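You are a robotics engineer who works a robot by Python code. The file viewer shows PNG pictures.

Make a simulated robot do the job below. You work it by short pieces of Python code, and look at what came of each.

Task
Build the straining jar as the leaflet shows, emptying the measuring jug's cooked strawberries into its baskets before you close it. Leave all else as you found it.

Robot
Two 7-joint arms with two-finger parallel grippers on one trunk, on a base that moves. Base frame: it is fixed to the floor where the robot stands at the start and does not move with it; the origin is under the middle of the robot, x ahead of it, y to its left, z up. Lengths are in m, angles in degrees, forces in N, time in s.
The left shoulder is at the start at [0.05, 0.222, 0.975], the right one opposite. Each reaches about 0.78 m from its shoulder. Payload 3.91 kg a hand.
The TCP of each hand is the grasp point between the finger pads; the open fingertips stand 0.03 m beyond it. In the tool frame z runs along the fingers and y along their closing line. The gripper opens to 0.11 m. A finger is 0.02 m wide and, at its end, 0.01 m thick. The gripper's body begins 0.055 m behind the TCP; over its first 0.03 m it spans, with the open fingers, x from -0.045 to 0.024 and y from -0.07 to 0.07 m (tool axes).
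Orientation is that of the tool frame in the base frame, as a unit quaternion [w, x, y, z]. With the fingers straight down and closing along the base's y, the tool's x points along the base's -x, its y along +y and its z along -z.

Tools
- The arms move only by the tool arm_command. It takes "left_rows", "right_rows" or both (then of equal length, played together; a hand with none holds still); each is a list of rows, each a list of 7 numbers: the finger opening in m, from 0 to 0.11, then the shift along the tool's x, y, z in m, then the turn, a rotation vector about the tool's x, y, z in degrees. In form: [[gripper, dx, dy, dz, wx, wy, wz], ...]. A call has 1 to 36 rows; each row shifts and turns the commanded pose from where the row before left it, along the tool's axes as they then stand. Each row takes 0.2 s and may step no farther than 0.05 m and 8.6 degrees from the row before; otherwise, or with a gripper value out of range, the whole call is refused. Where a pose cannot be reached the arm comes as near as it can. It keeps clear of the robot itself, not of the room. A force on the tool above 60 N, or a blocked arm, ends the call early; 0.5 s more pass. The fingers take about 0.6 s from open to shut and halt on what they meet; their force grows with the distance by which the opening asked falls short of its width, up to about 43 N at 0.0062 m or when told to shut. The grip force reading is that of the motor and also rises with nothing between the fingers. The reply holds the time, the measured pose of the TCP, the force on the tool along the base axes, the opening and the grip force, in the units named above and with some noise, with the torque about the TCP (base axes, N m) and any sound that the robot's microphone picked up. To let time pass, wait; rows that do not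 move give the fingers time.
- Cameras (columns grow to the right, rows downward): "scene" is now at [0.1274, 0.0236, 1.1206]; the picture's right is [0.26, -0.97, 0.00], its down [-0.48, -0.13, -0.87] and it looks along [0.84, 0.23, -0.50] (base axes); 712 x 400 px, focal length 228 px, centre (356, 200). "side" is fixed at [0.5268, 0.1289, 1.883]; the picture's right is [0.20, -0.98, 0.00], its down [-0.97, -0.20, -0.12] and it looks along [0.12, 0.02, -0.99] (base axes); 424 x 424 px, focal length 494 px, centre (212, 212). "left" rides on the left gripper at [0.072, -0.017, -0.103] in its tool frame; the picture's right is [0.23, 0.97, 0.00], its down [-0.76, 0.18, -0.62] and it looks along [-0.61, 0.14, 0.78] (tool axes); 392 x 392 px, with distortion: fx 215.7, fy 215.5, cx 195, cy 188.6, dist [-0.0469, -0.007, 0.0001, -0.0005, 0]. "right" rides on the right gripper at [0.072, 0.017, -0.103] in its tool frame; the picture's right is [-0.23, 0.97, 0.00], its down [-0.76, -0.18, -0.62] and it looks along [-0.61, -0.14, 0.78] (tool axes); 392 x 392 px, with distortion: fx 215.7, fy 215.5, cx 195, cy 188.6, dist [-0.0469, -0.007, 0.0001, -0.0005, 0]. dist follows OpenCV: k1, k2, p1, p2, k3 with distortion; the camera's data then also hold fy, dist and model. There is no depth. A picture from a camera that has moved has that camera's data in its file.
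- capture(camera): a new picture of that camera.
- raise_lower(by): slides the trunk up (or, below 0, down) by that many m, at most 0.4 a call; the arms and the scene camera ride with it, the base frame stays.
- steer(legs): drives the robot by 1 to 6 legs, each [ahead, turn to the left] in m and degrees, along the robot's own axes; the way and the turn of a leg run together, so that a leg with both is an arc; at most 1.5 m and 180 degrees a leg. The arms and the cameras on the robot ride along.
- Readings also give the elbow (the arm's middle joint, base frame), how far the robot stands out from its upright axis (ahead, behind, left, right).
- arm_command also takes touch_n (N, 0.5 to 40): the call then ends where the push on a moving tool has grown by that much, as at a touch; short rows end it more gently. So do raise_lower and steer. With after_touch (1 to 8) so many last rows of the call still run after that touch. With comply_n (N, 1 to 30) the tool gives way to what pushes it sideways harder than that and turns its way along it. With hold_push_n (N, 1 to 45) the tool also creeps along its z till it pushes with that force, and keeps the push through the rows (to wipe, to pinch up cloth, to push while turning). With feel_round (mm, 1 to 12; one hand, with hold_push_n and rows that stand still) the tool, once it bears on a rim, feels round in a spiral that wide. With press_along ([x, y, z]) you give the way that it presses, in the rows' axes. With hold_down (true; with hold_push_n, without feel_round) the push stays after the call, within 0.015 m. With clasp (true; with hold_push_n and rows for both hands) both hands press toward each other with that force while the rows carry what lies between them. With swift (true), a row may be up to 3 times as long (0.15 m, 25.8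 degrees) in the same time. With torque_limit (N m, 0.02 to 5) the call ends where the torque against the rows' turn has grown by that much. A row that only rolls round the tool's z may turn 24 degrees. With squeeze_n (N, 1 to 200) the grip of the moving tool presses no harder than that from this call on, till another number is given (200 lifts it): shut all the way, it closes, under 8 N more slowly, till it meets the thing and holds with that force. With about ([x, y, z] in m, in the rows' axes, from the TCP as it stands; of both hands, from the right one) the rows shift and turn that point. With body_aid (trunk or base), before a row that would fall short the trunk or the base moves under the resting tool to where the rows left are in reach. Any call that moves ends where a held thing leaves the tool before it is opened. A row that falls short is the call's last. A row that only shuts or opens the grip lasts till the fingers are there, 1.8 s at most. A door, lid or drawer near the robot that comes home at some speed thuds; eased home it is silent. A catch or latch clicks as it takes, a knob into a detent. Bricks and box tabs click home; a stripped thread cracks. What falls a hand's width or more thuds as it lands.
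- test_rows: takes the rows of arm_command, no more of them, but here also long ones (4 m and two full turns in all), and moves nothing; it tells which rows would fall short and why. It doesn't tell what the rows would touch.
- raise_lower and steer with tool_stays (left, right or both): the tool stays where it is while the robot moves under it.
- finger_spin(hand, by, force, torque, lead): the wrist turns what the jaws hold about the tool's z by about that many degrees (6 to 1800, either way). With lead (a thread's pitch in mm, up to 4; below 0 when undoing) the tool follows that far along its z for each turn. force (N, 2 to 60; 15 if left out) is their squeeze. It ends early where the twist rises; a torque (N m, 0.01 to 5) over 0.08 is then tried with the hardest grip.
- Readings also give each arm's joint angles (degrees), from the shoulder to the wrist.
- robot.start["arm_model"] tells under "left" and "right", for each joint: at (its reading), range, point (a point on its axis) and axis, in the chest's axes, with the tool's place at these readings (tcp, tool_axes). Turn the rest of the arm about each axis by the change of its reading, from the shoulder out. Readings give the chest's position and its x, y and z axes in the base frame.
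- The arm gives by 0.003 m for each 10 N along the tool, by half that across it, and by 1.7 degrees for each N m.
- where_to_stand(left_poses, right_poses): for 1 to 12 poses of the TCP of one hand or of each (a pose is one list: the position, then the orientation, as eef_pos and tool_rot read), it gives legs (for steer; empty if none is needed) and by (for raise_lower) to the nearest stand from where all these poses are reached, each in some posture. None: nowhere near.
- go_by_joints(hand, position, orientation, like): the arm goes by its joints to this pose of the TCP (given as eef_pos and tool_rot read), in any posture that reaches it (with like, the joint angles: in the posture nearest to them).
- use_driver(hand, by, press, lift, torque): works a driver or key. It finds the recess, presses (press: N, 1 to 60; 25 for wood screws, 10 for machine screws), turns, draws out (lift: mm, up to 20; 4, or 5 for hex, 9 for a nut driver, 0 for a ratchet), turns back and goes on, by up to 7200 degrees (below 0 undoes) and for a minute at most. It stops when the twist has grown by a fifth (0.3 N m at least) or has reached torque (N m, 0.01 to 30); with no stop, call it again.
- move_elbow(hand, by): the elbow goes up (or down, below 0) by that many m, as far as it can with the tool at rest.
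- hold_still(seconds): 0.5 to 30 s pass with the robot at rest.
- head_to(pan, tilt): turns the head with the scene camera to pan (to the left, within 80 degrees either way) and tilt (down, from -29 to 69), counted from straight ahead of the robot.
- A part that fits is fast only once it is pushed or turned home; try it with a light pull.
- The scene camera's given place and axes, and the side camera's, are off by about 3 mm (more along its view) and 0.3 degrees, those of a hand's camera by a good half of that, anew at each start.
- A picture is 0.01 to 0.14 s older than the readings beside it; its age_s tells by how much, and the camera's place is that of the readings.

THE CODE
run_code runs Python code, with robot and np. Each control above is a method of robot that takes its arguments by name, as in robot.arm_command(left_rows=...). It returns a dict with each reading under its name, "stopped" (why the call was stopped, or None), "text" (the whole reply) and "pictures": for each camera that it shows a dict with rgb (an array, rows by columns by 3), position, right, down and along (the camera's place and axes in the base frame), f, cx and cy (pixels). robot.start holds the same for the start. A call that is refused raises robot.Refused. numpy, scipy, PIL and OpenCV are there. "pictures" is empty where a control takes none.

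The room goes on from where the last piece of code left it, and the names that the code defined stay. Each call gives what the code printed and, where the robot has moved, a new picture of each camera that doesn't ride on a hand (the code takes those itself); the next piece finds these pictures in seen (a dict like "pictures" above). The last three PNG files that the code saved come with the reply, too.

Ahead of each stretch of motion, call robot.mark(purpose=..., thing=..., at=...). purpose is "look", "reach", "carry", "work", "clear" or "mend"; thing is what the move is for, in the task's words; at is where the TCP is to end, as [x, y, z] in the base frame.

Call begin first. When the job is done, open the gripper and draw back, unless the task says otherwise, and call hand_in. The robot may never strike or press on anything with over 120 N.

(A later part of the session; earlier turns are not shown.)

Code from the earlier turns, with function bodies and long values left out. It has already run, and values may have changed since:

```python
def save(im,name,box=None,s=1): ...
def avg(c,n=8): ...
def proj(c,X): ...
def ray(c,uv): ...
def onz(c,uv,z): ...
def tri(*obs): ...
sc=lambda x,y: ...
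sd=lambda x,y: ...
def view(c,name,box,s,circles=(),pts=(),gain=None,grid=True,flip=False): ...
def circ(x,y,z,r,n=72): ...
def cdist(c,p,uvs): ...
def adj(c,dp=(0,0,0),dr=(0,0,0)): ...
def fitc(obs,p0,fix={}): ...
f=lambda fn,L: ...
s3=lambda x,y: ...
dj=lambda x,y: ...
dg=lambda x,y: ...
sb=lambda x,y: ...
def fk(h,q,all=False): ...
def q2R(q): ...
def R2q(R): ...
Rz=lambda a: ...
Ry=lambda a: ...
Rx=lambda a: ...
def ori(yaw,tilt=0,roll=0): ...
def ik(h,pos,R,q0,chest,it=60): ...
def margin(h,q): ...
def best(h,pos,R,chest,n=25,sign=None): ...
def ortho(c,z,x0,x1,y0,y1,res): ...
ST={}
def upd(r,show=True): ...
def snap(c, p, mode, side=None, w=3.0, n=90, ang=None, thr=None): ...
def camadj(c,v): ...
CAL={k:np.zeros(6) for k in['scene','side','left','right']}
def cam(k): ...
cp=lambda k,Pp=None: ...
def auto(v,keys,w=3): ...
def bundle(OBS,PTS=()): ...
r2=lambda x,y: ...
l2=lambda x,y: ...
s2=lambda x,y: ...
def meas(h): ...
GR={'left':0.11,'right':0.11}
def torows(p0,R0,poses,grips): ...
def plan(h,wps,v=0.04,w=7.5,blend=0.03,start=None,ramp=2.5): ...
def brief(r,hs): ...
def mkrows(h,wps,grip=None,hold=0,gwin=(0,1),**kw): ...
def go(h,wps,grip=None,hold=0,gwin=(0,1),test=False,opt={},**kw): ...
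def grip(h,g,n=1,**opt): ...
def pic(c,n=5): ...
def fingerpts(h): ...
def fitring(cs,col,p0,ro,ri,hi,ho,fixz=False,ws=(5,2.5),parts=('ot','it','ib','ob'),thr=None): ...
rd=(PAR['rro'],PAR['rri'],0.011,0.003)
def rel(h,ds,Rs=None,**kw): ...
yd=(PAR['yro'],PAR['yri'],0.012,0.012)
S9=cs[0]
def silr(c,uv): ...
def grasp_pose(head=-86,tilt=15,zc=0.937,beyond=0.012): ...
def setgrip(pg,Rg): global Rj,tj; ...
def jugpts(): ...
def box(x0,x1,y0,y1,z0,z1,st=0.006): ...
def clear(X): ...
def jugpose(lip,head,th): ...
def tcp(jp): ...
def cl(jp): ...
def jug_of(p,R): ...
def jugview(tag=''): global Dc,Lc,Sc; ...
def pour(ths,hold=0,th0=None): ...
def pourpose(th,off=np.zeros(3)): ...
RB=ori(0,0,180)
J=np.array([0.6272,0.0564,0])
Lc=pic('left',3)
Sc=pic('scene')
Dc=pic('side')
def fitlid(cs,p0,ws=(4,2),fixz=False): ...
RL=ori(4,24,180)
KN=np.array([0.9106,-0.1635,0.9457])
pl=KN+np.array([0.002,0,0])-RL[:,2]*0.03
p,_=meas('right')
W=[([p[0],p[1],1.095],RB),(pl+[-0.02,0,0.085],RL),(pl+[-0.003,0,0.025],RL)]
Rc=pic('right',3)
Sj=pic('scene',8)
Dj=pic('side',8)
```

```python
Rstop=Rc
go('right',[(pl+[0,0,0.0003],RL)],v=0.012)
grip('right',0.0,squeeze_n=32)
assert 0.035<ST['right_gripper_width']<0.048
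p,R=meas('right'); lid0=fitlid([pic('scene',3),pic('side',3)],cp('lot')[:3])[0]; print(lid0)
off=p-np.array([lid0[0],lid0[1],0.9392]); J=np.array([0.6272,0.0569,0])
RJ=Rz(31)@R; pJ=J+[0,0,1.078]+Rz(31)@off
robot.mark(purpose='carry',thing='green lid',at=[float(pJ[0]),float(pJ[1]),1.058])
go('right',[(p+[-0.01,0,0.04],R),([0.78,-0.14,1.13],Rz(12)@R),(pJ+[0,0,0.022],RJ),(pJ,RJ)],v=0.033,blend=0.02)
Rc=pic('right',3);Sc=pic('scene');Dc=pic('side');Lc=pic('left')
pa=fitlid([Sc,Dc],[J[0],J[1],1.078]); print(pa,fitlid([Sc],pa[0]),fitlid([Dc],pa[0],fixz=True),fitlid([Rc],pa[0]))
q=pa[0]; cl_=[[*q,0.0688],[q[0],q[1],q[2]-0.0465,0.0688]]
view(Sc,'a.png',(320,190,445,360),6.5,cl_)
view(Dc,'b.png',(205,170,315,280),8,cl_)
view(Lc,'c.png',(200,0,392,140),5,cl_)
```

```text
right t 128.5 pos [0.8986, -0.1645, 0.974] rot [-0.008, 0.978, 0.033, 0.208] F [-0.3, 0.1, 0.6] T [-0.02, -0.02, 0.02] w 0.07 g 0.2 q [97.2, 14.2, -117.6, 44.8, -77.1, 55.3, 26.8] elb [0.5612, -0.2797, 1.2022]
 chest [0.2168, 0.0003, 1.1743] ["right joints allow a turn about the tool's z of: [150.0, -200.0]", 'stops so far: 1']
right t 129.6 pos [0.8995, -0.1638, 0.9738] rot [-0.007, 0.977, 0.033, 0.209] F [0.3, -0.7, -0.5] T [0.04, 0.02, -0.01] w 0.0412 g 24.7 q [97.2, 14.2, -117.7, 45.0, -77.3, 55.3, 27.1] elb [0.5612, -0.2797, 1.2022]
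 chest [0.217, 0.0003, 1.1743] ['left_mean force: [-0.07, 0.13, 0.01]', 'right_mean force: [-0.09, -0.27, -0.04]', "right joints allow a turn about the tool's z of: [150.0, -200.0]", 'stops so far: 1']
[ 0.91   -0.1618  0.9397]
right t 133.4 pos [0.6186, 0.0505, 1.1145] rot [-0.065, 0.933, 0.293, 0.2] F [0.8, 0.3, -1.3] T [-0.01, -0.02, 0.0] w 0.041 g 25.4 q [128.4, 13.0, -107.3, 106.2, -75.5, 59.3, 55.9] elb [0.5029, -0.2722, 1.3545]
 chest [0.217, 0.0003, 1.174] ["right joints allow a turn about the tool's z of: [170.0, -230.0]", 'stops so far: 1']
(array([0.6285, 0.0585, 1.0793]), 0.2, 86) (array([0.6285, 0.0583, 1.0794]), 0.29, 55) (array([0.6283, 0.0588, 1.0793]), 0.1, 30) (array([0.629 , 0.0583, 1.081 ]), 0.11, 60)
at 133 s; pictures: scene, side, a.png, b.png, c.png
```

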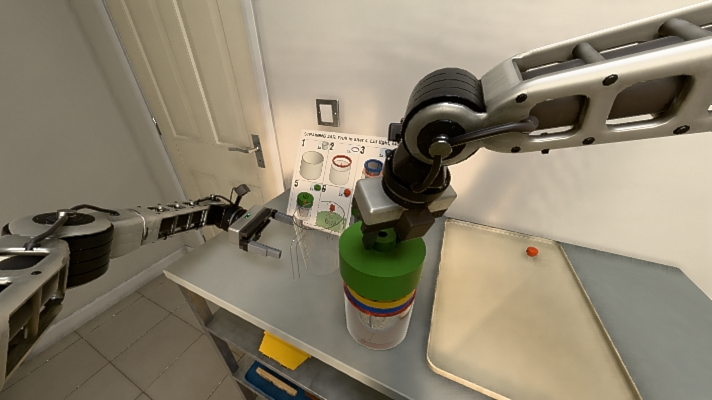

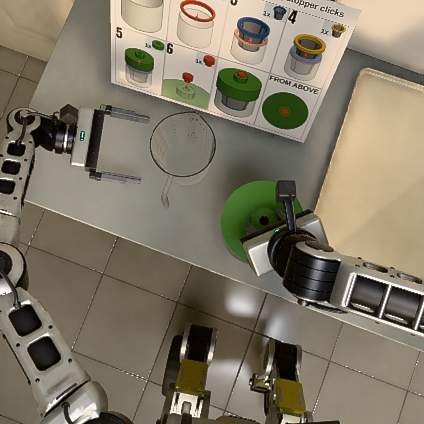

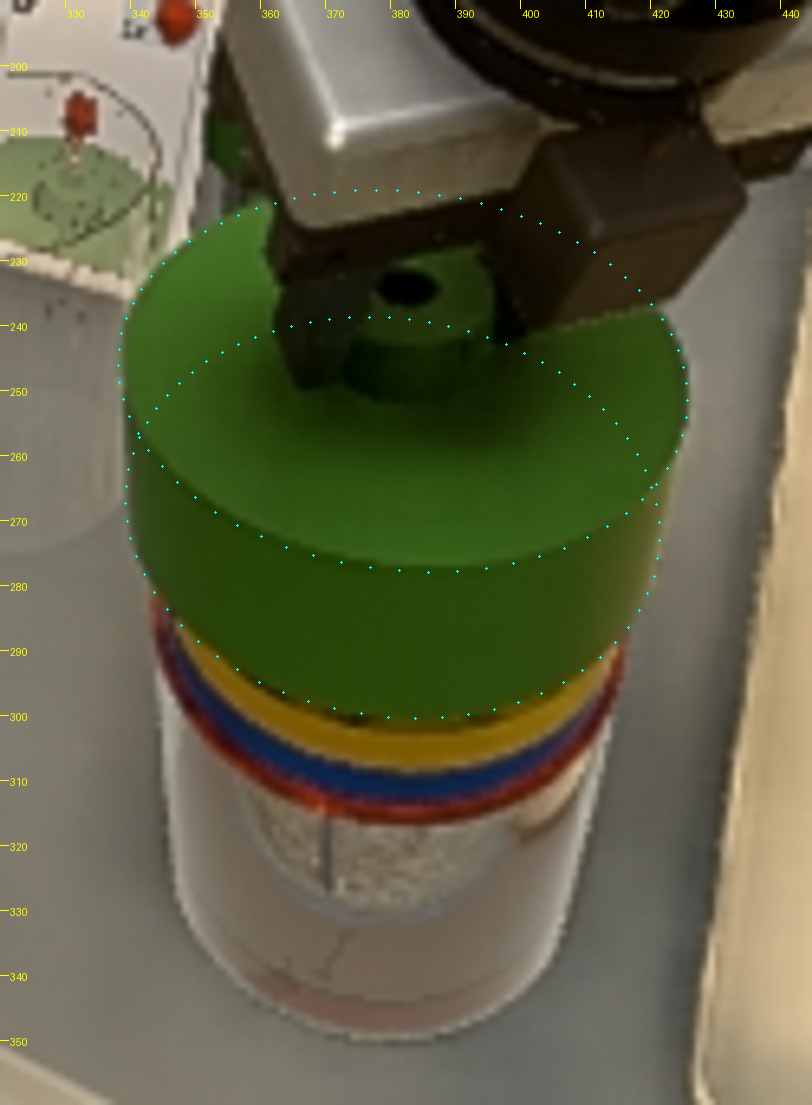

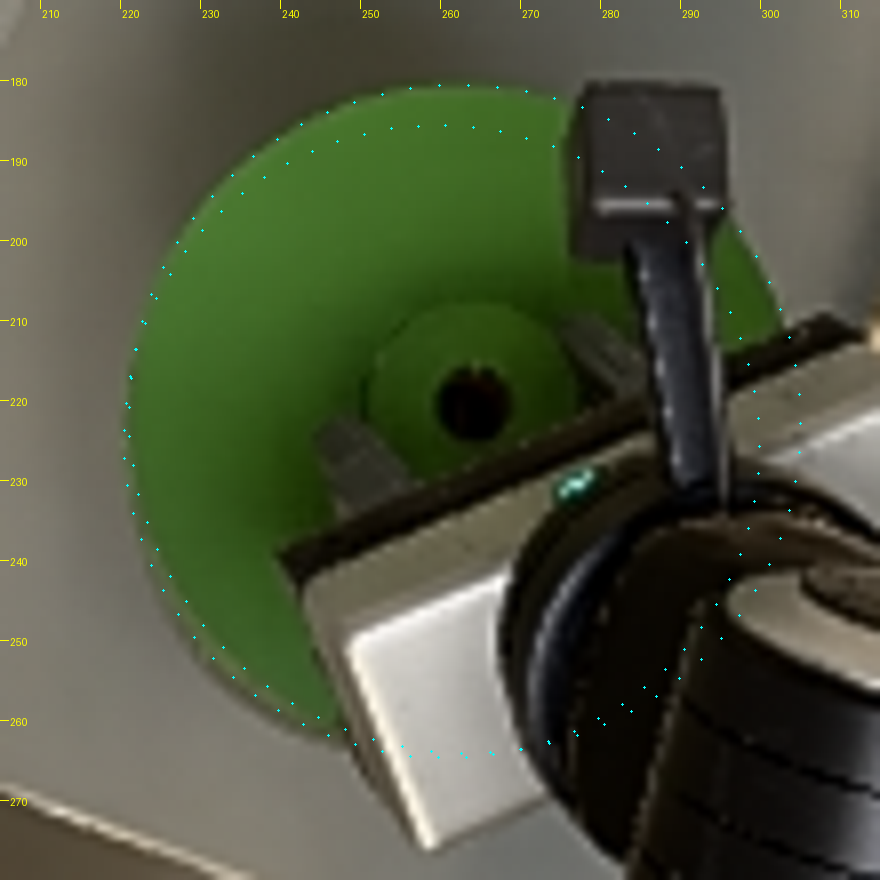

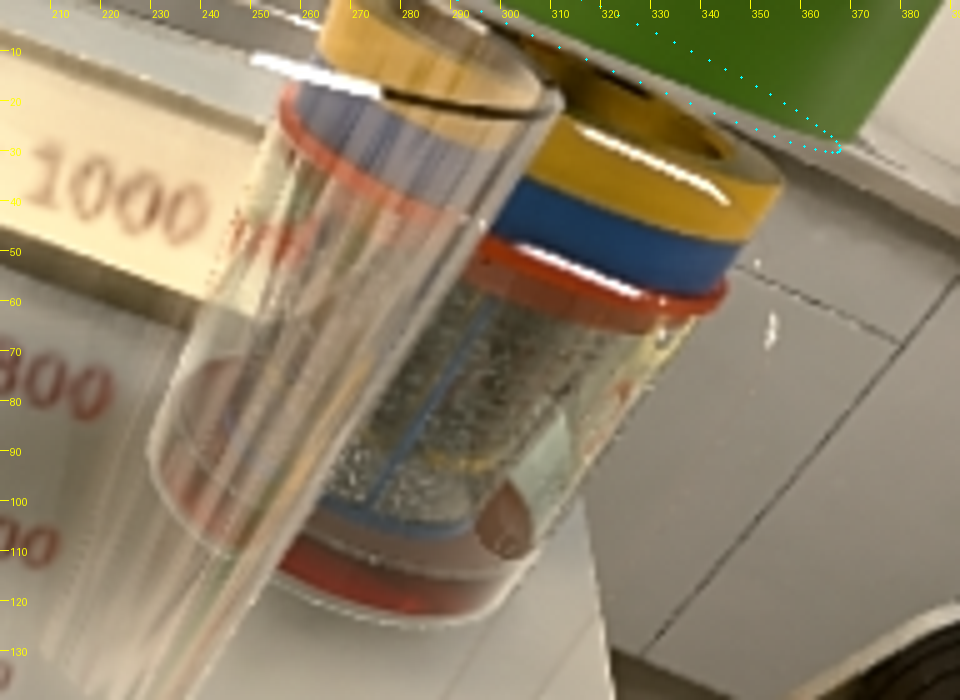

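```python
d=J-q
rel('right',[(d[0]*.8,d[1]*.8,-0.01),(d[0]*.8,d[1]*.8,-0.031)],v=0.012,blend=0.005)
Sc=pic('scene',3);Dc=pic('side',3)
pa=fitlid([Sc,Dc],[J[0],J[1],1.048]); print(pa); q=pa[0]; d=J-q
assert np.hypot(*d[:2])<0.003
rel('right',[(d[0]*.7,d[1]*.7,-0.005),(d[0]*.7,d[1]*.7,1.018-q[2])],v=0.004,blend=0.002,hold=2,opt=dict(touch_n=4))
Sc=pic('scene');Dc=pic('side');Lc=pic('left')
pa=fitlid([Sc,Dc],[J[0],J[1],ST['right_eef_pos'][2]-0.035]); print(pa); q=pa[0]
cl_=[[*q,0.0688],[q[0],q[1],q[2]-0.0465,0.0688]]
view(Sc,'a.png',(320,210,445,360),6.5,cl_)
view(Lc,'c.png',(200,0,392,140),5,cl_)
```

```text
right t 134.7 pos [0.6159, 0.0494, 1.0829] rot [-0.065, 0.933, 0.293, 0.2] F [-0.3, 0.3, -1.7] T [-0.02, 0.01, 0.0] w 0.041 g 25.5 q [126.9, 12.0, -110.9, 108.9, -79.7, 55.1, 59.7] elb [0.5055, -0.2676, 1.3458]
 chest [0.2165, -0.0003, 1.1772] ["right joints allow a turn about the tool's z of: [170.0, -230.0]", 'stops so far: 1']
(array([0.626 , 0.0568, 1.0488]), 0.19, 87)
right t 136.8 pos [0.6177, 0.0504, 1.0633] rot [-0.062, 0.933, 0.293, 0.199] F [-1.6, 0.5, -0.3] T [0.01, -0.01, 0.0] w 0.041 g 26.0 q [125.2, 11.1, -112.7, 109.5, -82.9, 53.4, 61.9] elb [0.5151, -0.2582, 1.3407]
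 chest [0.2164, -0.0003, 1.1772] ["right joints allow a turn about the tool's z of: [170.0, -230.0]", 'stops so far: 1', "stopped in row 8 (right hand): the force on the tool changed by as much as was asked; the commanded pose now lies on the row's line, as far along as the tool got"]
(array([0.6275, 0.0566, 1.0283]), 0.11, 84)
at 137 s; pictures: scene, side, a.png, c.png
```

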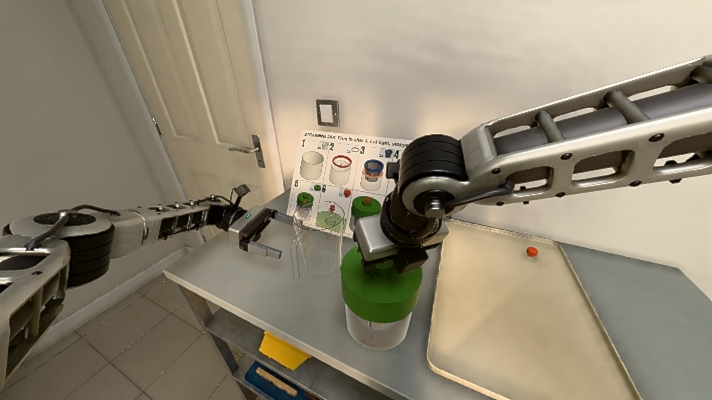

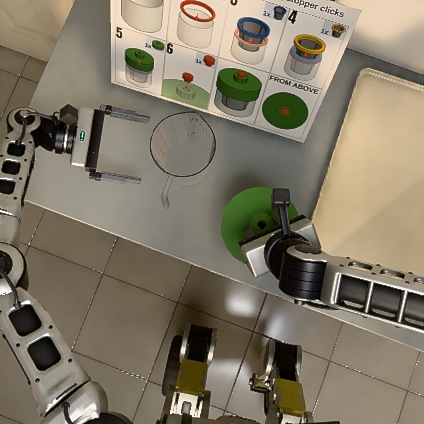

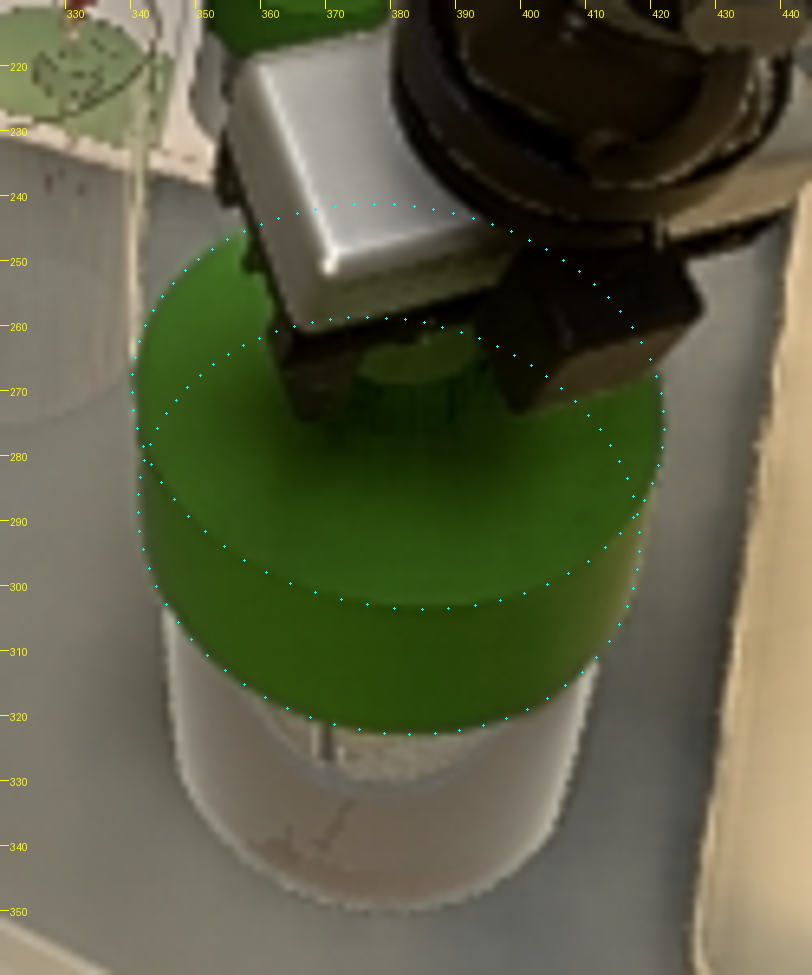

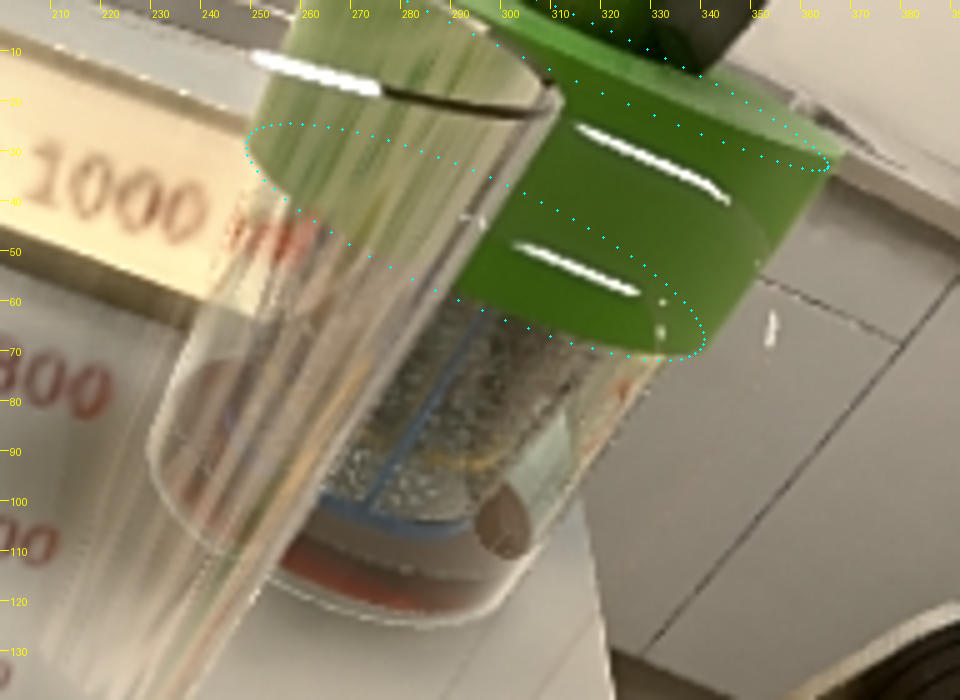

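```python
Sl0,Dl0,Ll0=Sc,Dc,Lc
p,R=meas('right'); tip=p+R[:,2]*0.03; print(tip)
RV=ori(65,0,180)
robot.mark(purpose='work',thing='green lid, screwed tight by its knob',at=[0.6274,0.0568,1.062])
grip('right',0.058)
go('right',[([0.6274,0.0568,1.0625],RV)],w=7)
Rc=pic('right',3)
view(Rc,'a.png',(60,0,330,250),3.5,[[0.6274,0.0568,1.0283,0.0688],[0.6274,0.0568,1.0461,0.021]],fingerpts('right'))
Sc=pic('scene');Dc=pic('side');print(fitlid([Sc,Dc],q),fitlid([Rc],q))
```

```text
[0.6278 0.0574 1.0359]
right t 137.4 pos [0.6174, 0.0486, 1.0637] rot [-0.063, 0.933, 0.292, 0.2] F [0.8, 0.8, 0.1] T [0.03, -0.02, 0.01] w 0.0582 g 0.2 q [125.2, 11.3, -112.8, 109.6, -83.0, 53.4, 61.9] elb [0.512, -0.2594, 1.3381]
 chest [0.2165, -0.0003, 1.1772] ['left_mean force: [-0.06, 0.21, 0.0]', 'right_mean force: [0.0, 0.33, 0.31]', "right joints allow a turn about the tool's z of: [170.0, -230.0]", 'stops so far: 1']
right t 139.3 pos [0.6276, 0.0568, 1.0607] rot [-0.002, 0.843, 0.538, -0.003] F [-0.6, -0.2, 0.5] T [0.02, 0.0, -0.04] w 0.0582 g 0.1 q [115.0, 2.2, -105.9, 84.0, -62.7, 79.4, 10.5] elb [0.54, -0.2163, 1.2965]
 chest [0.2166, -0.0003, 1.1772] ["right joints allow a turn about the tool's z of: [190.0, -180.0]", 'stops so far: 1']
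(array([0.6275, 0.0561, 1.0281]), 0.11, 99) (array([0.6276, 0.0557, 1.0295]), 0.12, 60)
at 139 s; pictures: scene, side, a.png
```

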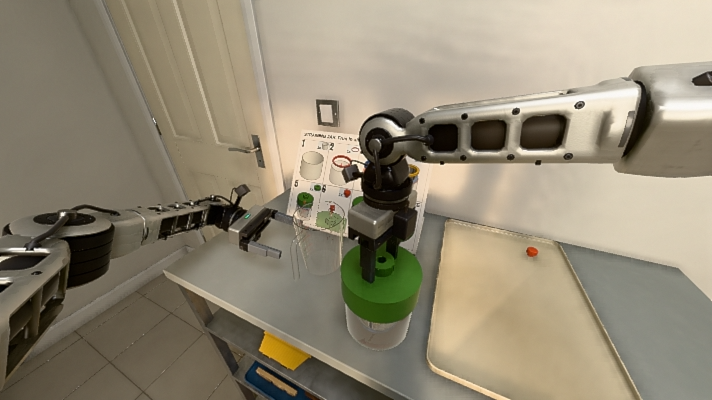

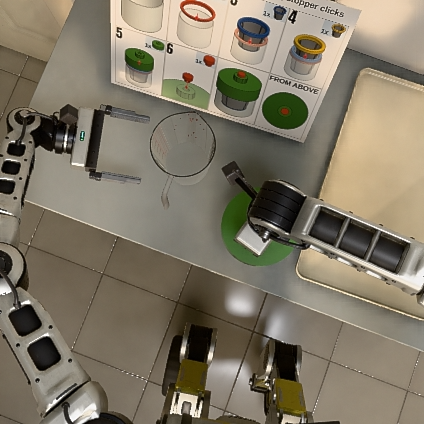

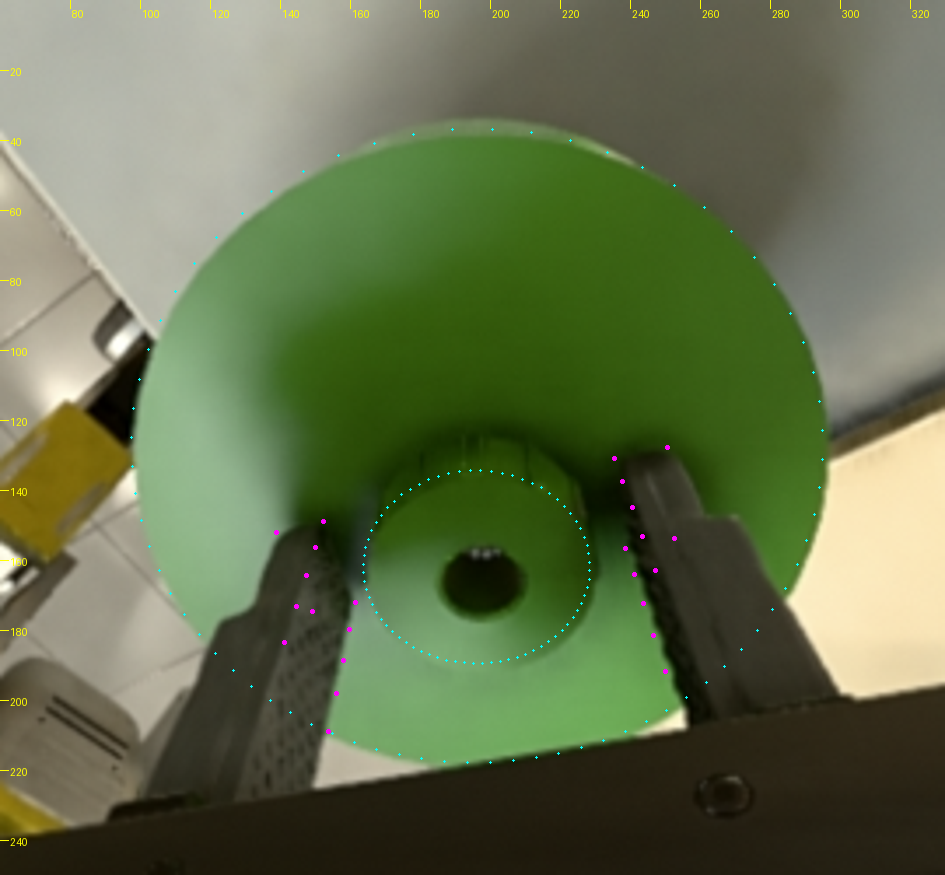

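```python
grip('right',0.0,squeeze_n=36)
def yawof(): R=meas('right')[1]; return np.degrees(np.arctan2(R[1,0],R[0,0]))
def lidview():
    global Sc,Dc,Lc
    Sc=pic('scene');Dc=pic('side');Lc=pic('left')
    print('yaw',yawof(),'lid',fitlid([Sc,Dc],[J[0],J[1],1.026]))
    view(Sc,'a.png',(320,230,445,360),6.5); view(Lc,'b.png',(200,0,392,140),5,cl_)
rows=[[0,0,0,0,0,0,a] for a in [4,8]+[10]*15+[6]]
r=upd(robot.arm_command(right_rows=rows,hold_push_n=6,torque_limit=0.35),False); brief(r,['right'])
lidview()
```

```text
right t 140.5 pos [0.6278, 0.0566, 1.0608] rot [-0.001, 0.843, 0.538, -0.004] F [0.1, -2.7, 0.5] T [-0.04, 0.03, 0.04] w 0.0399 g 34.2 q [115.0, 2.1, -105.9, 83.9, -62.7, 79.4, 10.4] elb [0.54, -0.2163, 1.2965]
 chest [0.2165, -0.0005, 1.1772] ['left_mean force: [0.01, 0.13, -0.07]', 'right_mean force: [0.35, -0.12, 0.24]', "right joints allow a turn about the tool's z of: [190.0, -180.0]", 'stops so far: 1']
right t 144.6 pos [0.6256, 0.0588, 1.0601] rot [0.003, -0.625, 0.78, 0.001] F [-4.5, 0.5, 6.8] T [0.18, -0.19, 0.07] w 0.0397 g 33.3 q [133.0, -7.4, -128.6, 84.4, -35.5, 62.6, 164.4] elb [0.4885, -0.1689, 1.365]
 chest [0.2183, 0.0003, 1.1758] ["right joints allow a turn about the tool's z of: [20.0, -350.0]", 'stops so far: 1']
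yaw -102.59048608361546 lid (array([0.6264, 0.0601, 1.0265]), 0.12, 103)
at 145 s; pictures: scene, side, a.png, b.png
```

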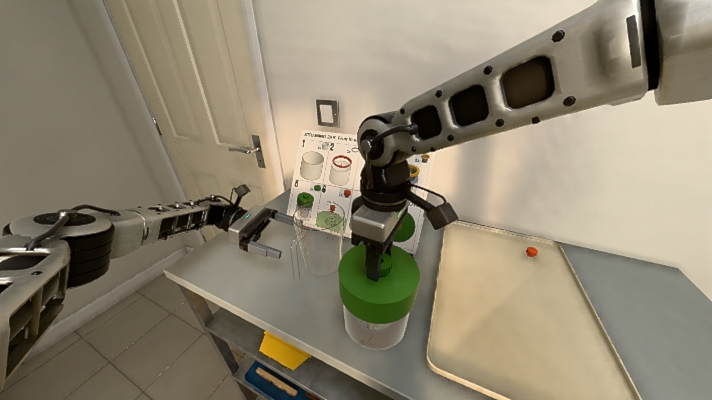

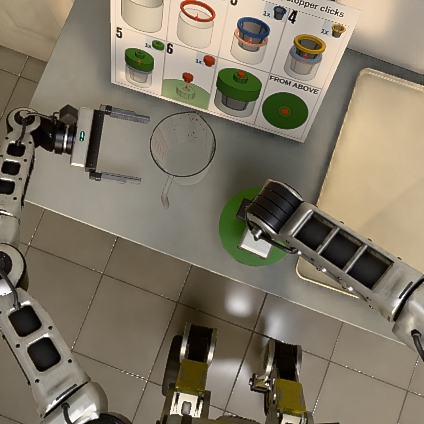

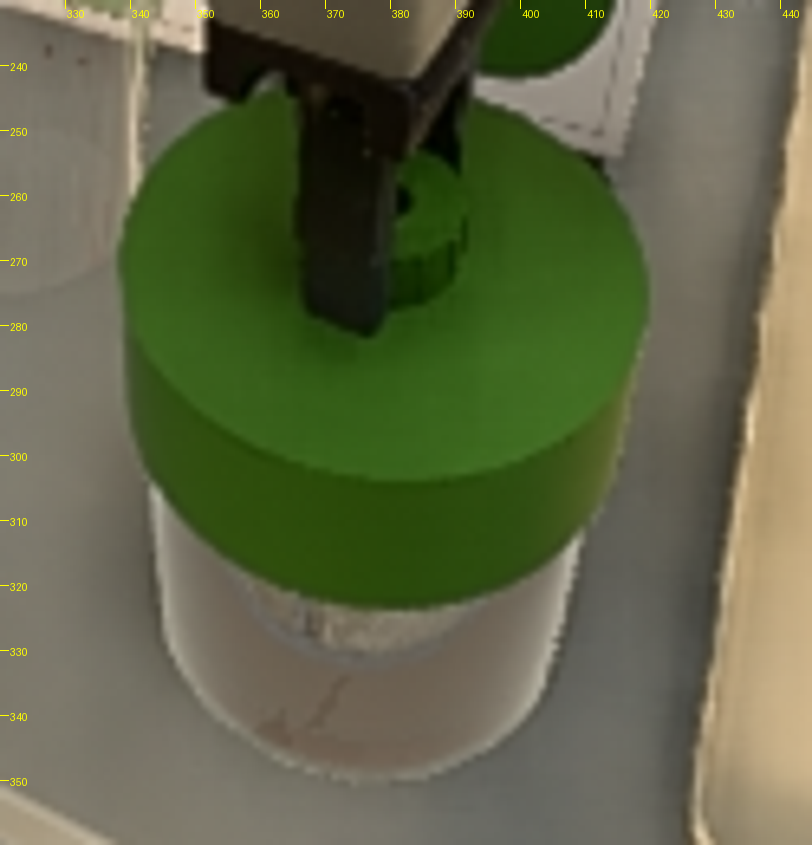

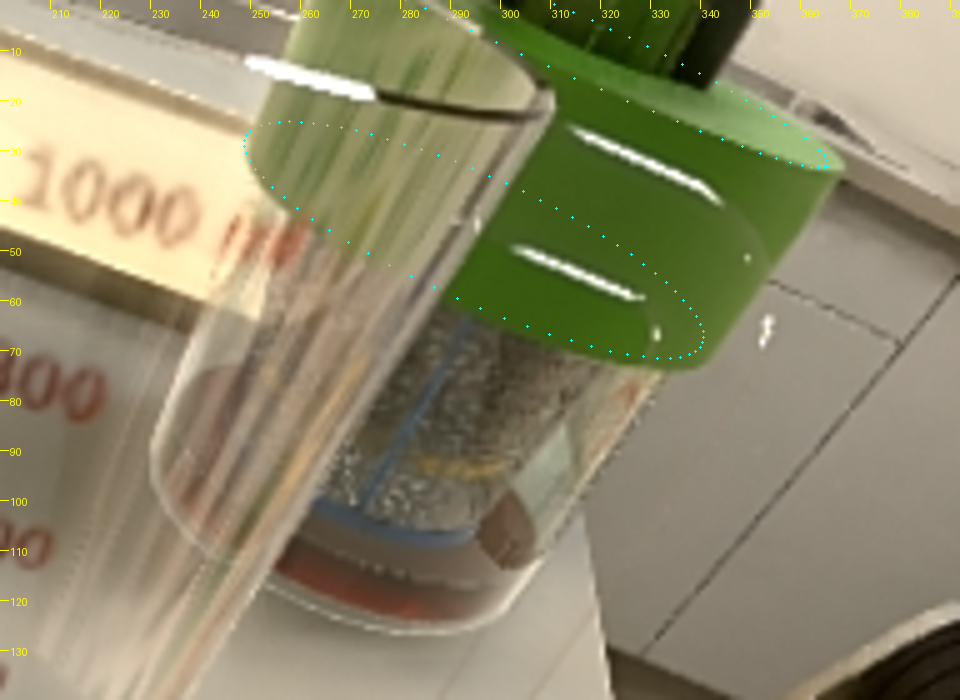

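```python
def toolcam(h,n=2):
    c=avg(h,n); p,R=meas(h); s=1 if h=='right' else -1
    c['position']=np.array([.072,.017*s,-.103]); c['right']=np.array([-0.2277*s,0.9737,0]); c['along']=np.array([-0.6070,-0.1420*s,0.7819]); c['down']=np.cross(c['along'],c['right'])
    return camadj(c,CAL[h])
def lid_in_tool():
    c=toolcam('right'); F=np.diag([1.,-1,-1])
    for k in('position','right','down','along'): c[k]=F@c[k]
    return F@fitlid([c],[0,0,-0.033],ws=(9,4,2))[0]
print('held',lid_in_tool())
grip('right',0.058)
rows=[[0.058,0,0,0,0,0,-a] for a in [8,16]+[22]*12+[16,8]]
r=upd(robot.arm_command(right_rows=rows),False); brief(r,['right'])
e=lid_in_tool(); print('lid in tool',e)
lidview()
```

```text
held [-0.0014  0.0003  0.0338]
right t 145.8 pos [0.6254, 0.0591, 1.0602] rot [0.003, -0.623, 0.782, 0.0] F [0.6, 0.1, 0.5] T [0.0, 0.02, -0.02] w 0.0575 g 0.1 q [133.3, -7.4, -128.6, 84.7, -35.5, 62.4, 164.7] elb [0.4893, -0.1694, 1.3657]
 chest [0.2188, 0.0001, 1.1772] ['left_mean force: [0.05, -0.17, 0.44]', 'right_mean force: [-0.23, -0.83, -0.78]', "right joints allow a turn about the tool's z of: [20.0, -350.0]", 'stops so far: 1']
right t 149.3 pos [0.6263, 0.0584, 1.0627] rot [0.0, -0.251, 0.968, -0.001] F [-2.3, 0.9, 10.5] T [-0.06, 0.0, -0.14] w 0.0576 g 0.1 q [103.6, 3.9, -92.2, 84.1, -76.3, 90.2, -129.1] elb [0.5616, -0.2212, 1.2474]
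 chest [0.2166, -0.0003, 1.1762] ["right joints allow a turn about the tool's z of: [340.0, -40.0]", 'stops so far: 1']
lid in tool [-0.001   0.0019  0.0332]
yaw -150.92700942450418 lid (array([0.6264, 0.0596, 1.0277]), 0.12, 104)
at 149 s; pictures: scene, side, a.png, b.png
```

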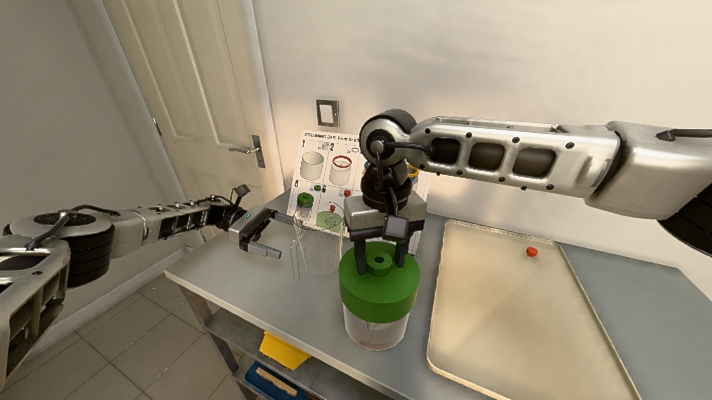

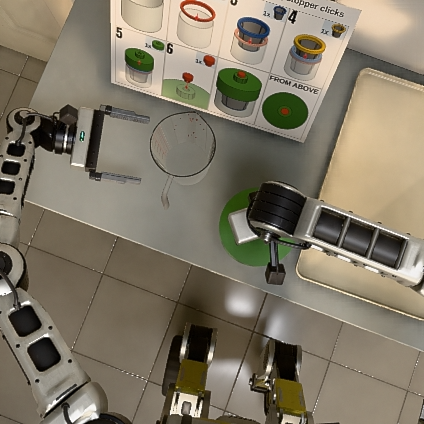

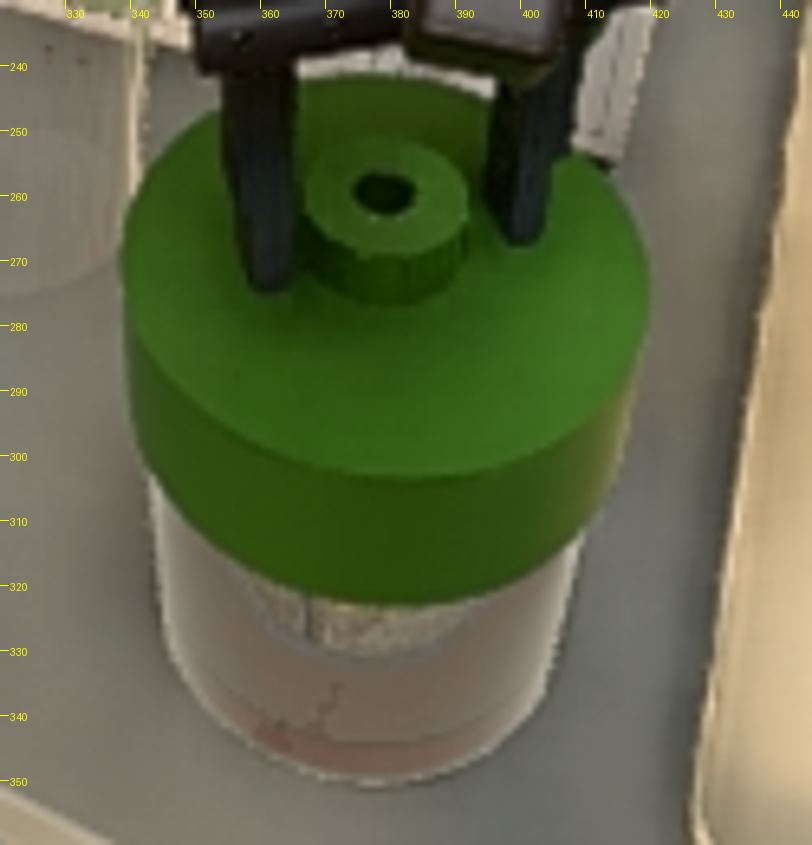

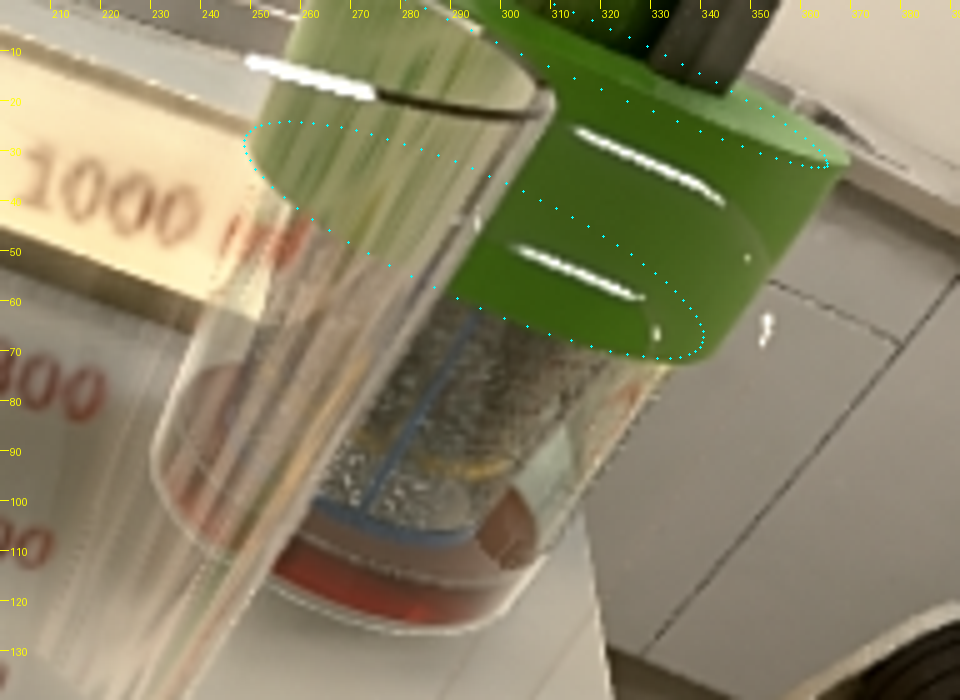

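```python
r=upd(robot.arm_command(right_rows=[[0.058,0,0,-0.004,0,0,0],[0.05,-0.0005,0.0014,-0.003,0,0,0],[0,0,0,0,0,0,0]],squeeze_n=36),False); brief(r,['right']); GR['right']=0
print('held',lid_in_tool())
rows=[[0,0,0,0,0,0,a] for a in [4,8]+[11]*27+[6]]
r=upd(robot.arm_command(right_rows=rows,hold_push_n=5,torque_limit=0.35),False); brief(r,['right'])
print('held',lid_in_tool())
lidview()
```

```text
right t 150.4 pos [0.6265, 0.0593, 1.0634] rot [-0.002, -0.253, 0.967, 0.0] F [0.6, 0.0, -0.2] T [0.02, -0.07, 0.02] w 0.0409 g 32.8 q [103.9, 3.4, -92.0, 83.6, -76.0, 90.6, -129.5] elb [0.5591, -0.2193, 1.2451]
 chest [0.2176, -0.0002, 1.1758] ["right joints allow a turn about the tool's z of: [340.0, -40.0]", 'stops so far: 1']
held [0.0001 0.0002 0.0353]
right t 157.0 pos [0.6287, 0.0618, 1.0602] rot [0.0, -0.605, 0.796, -0.002] F [-0.2, 1.6, 5.3] T [-0.06, -0.2, 0.08] w 0.0407 g 33.0 q [127.7, -4.2, -122.0, 83.5, -44.7, 67.2, 172.4] elb [0.5072, -0.1848, 1.3494]
 chest [0.2172, 0.0001, 1.1758] ["right joints allow a turn about the tool's z of: [20.0, -360.0]", 'stops so far: 1']
held [0.0002 0.0003 0.0355]
yaw -105.52690294128693 lid (array([0.6283, 0.0599, 1.0249]), 0.1, 102)
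at 157 s; pictures: scene, side, a.png, b.png
```

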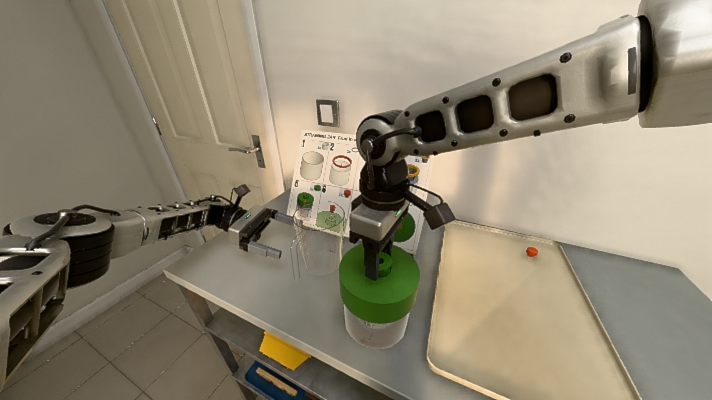

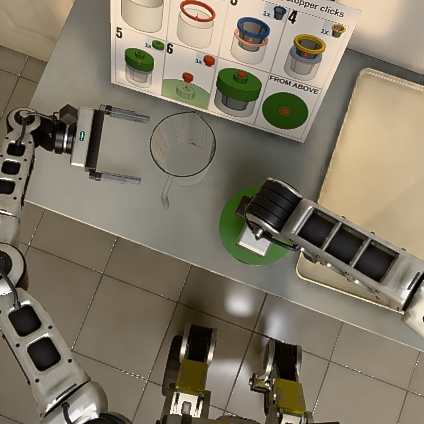

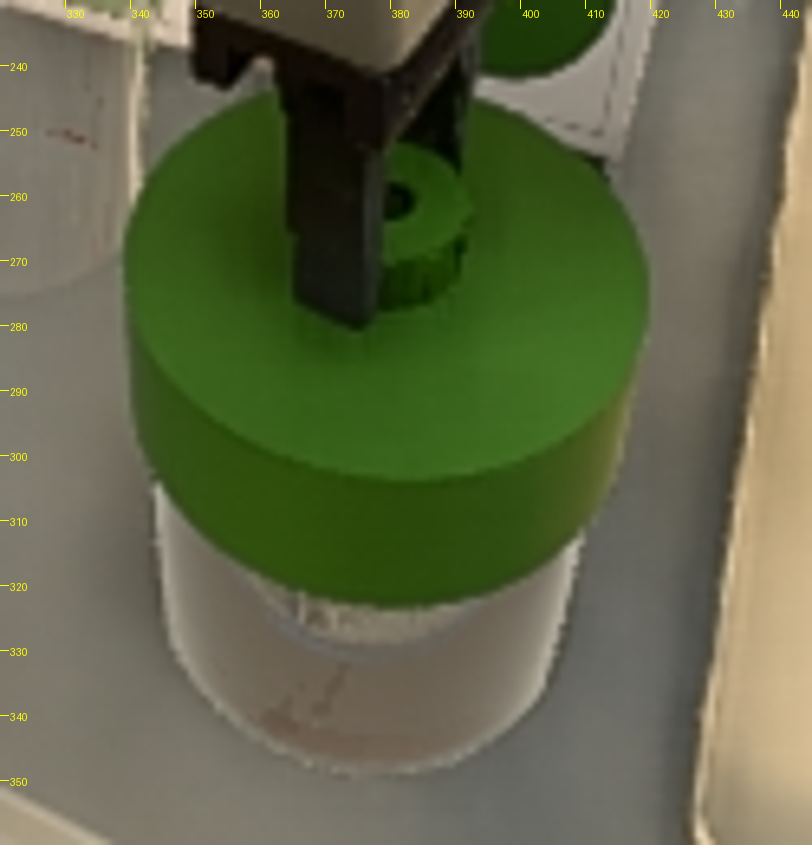

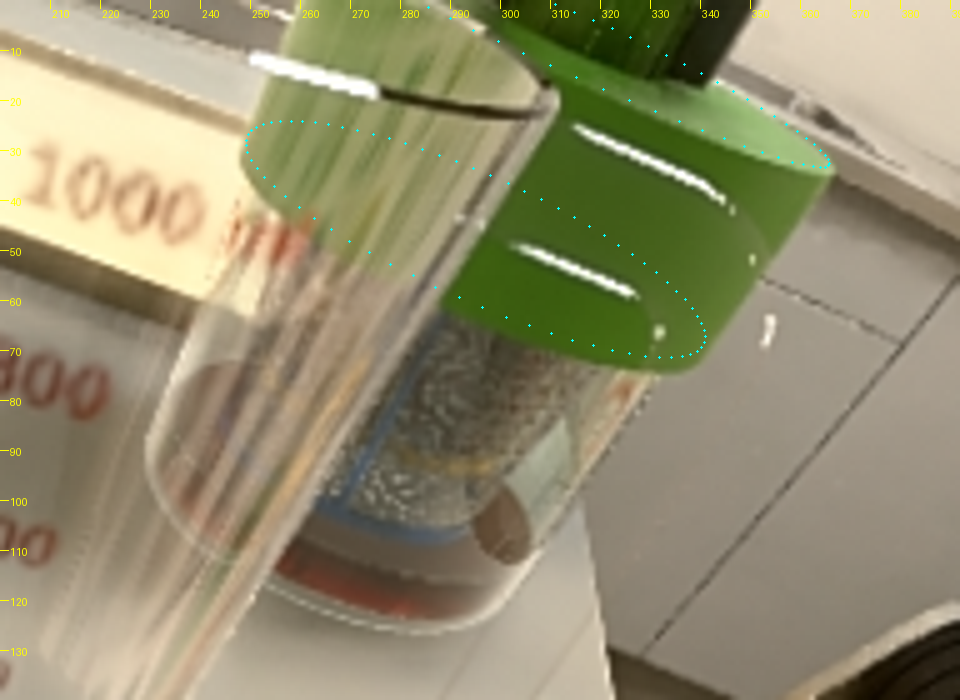

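```python
def rewind(total=312,g=0.058):
    n=int(np.ceil((total-48)/22)); a=[8,16]+[(total-48)/n]*n+[16,8]
    rows=[[g,0,0,0,0,0,0],[g,0,0,-0.006,0,0,0]]+[[g,0,0,0,0,0,-x] for x in a]
    r=upd(robot.arm_command(right_rows=rows),False); brief(r,['right']); GR['right']=g
    e=lid_in_tool(); print('lid in tool',e); return e
def regrip(e,sq=36):
    assert np.hypot(*e[:2])<0.006 and 0.033<e[2]<0.047
    r=upd(robot.arm_command(right_rows=[[0.052,float(e[0]*.8),float(e[1]*.8),float(e[2]-0.036),0,0,0],[0,0,0,0,0,0,0]],squeeze_n=sq),False); brief(r,['right']); GR['right']=0
    print('held',lid_in_tool())
e=rewind(318); regrip(e)
rows=[[0,0,0,0,0,0,a] for a in [4,8]+[10]*29+[6]]
r=upd(robot.arm_command(right_rows=rows,hold_push_n=6,torque_limit=0.3),False); brief(r,['right'])
print('held',lid_in_tool())
lidview()
```

```text
right t 161.6 pos [0.6257, 0.0593, 1.065] rot [0.001, -0.279, 0.96, 0.0] F [0.3, 0.4, 0.4] T [0.02, 0.0, 0.0] w 0.0578 g 0.1 q [101.0, 3.8, -88.5, 84.1, -79.4, 93.3, -131.5] elb [0.5622, -0.2204, 1.2354]
 chest [0.2187, -0.0013, 1.1775] ["right joints allow a turn about the tool's z of: [340.0, -40.0]", 'stops so far: 1']
lid in tool [-0.0025 -0.0005  0.0396]
right t 162.6 pos [0.6286, 0.0596, 1.0606] rot [0.0, -0.279, 0.96, 0.0] F [-2.8, -1.0, -0.3] T [-0.06, -0.05, 0.02] w 0.0404 g 33.9 q [100.5, 3.4, -88.9, 83.3, -79.7, 93.0, -132.0] elb [0.5598, -0.2204, 1.2302]
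 chest [0.2185, -0.0015, 1.1774] ["right joints allow a turn about the tool's z of: [340.0, -40.0]", 'stops so far: 1']
held [-0.0003  0.0001  0.0351]
right t 170.6 pos [0.6293, 0.0597, 1.0568] rot [0.0, -0.674, 0.739, -0.002] F [-0.6, -0.5, 7.4] T [-0.11, -0.29, 0.21] w 0.0403 g 33.9 q [118.3, 0.1, -111.0, 83.4, -58.5, 75.1, 169.0] elb [0.5336, -0.206, 1.3117]
 chest [0.2183, -0.0014, 1.1775] ["right joints allow a turn about the tool's z of: [30.0, -340.0]", 'stops so far: 1']
held [-0.0003  0.0003  0.0352]
yaw -95.26788844525673 lid (array([0.6293, 0.06  , 1.0222]), 0.12, 105)
at 171 s; pictures: scene, side, a.png, b.png
```

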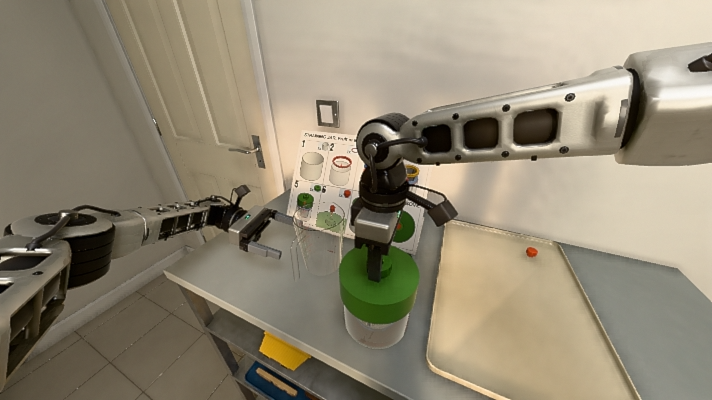

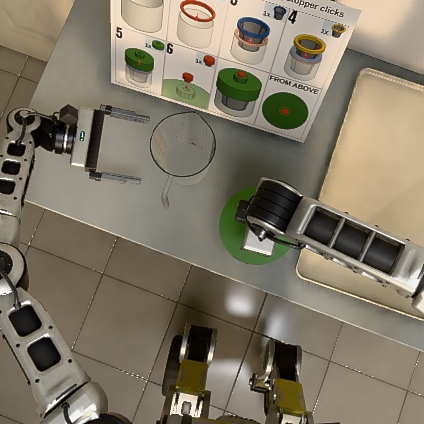

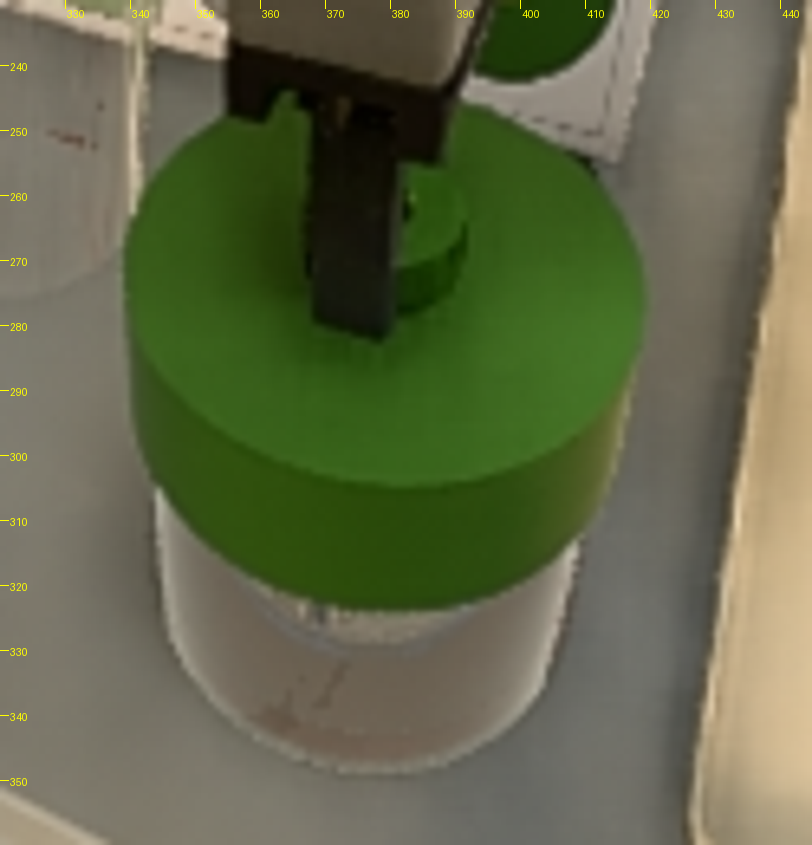

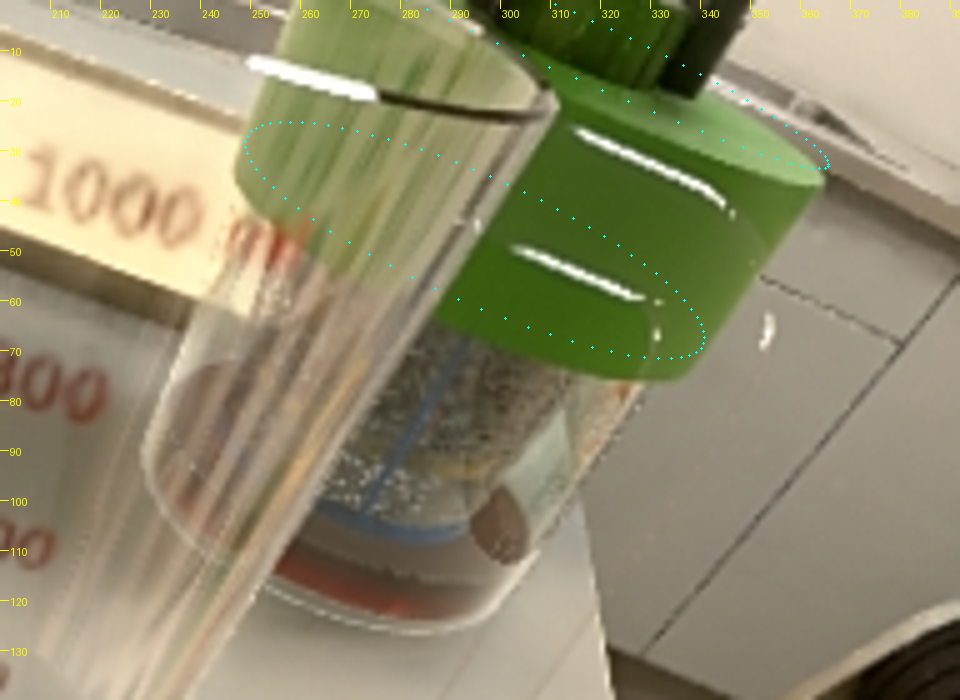

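```python
J=np.array([0.6293,0.06,0])
e=rewind(180); regrip(e,42)
y0=yawof(); print(y0)
rows=[[0,0,0,0,0,0,a] for a in [2,4]+[5]*33]
r=upd(robot.arm_command(right_rows=rows,hold_push_n=20,torque_limit=0.55),False); brief(r,['right'])
print('held',lid_in_tool())
lidview()
```

```text
right t 173.6 pos [0.6283, 0.0588, 1.0604] rot [0.001, 0.741, 0.671, -0.001] F [0.2, -0.6, -0.7] T [0.02, 0.0, -0.02] w 0.0582 g 0.0 q [103.7, 3.2, -92.6, 83.1, -76.1, 90.1, -4.8] elb [0.5555, -0.2183, 1.2483]
 chest [0.2188, -0.0013, 1.1775] ["right joints allow a turn about the tool's z of: [210.0, -170.0]", 'stops so far: 1']
lid in tool [-0.0007  0.      0.0388]
right t 174.5 pos [0.6278, 0.0604, 1.0605] rot [0.001, 0.741, 0.671, -0.002] F [0.4, 1.4, 5.2] T [-0.03, 0.05, -0.06] w 0.0403 g 42.5 q [103.6, 3.3, -92.6, 83.2, -76.2, 90.0, -4.8] elb [0.5591, -0.222, 1.2471]
 chest [0.2185, -0.0011, 1.1775] ["right joints allow a turn about the tool's z of: [210.0, -160.0]", 'stops so far: 1']
held [-0.0007  0.0002  0.0379]
84.32391091965823
right t 185.5 pos [0.6289, 0.06, 1.0588] rot [-0.002, 0.733, -0.68, 0.0] F [0.0, -1.4, 18.8] T [0.15, 0.13, 0.5] w 0.0394 g 39.2 q [113.8, 1.7, -105.5, 83.3, -64.2, 79.3, 161.5] elb [0.5441, -0.2113, 1.2929]
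 chest [0.216, -0.0, 1.1776] ["right joints allow a turn about the tool's z of: [10.0, -340.0]", 'stops so far: 1']
held [-0.0009  0.0003  0.0366]
yaw -85.70358823136452 lid (array([0.6294, 0.0607, 1.0223]), 0.1, 100)
at 186 s; pictures: scene, side, a.png, b.png
```

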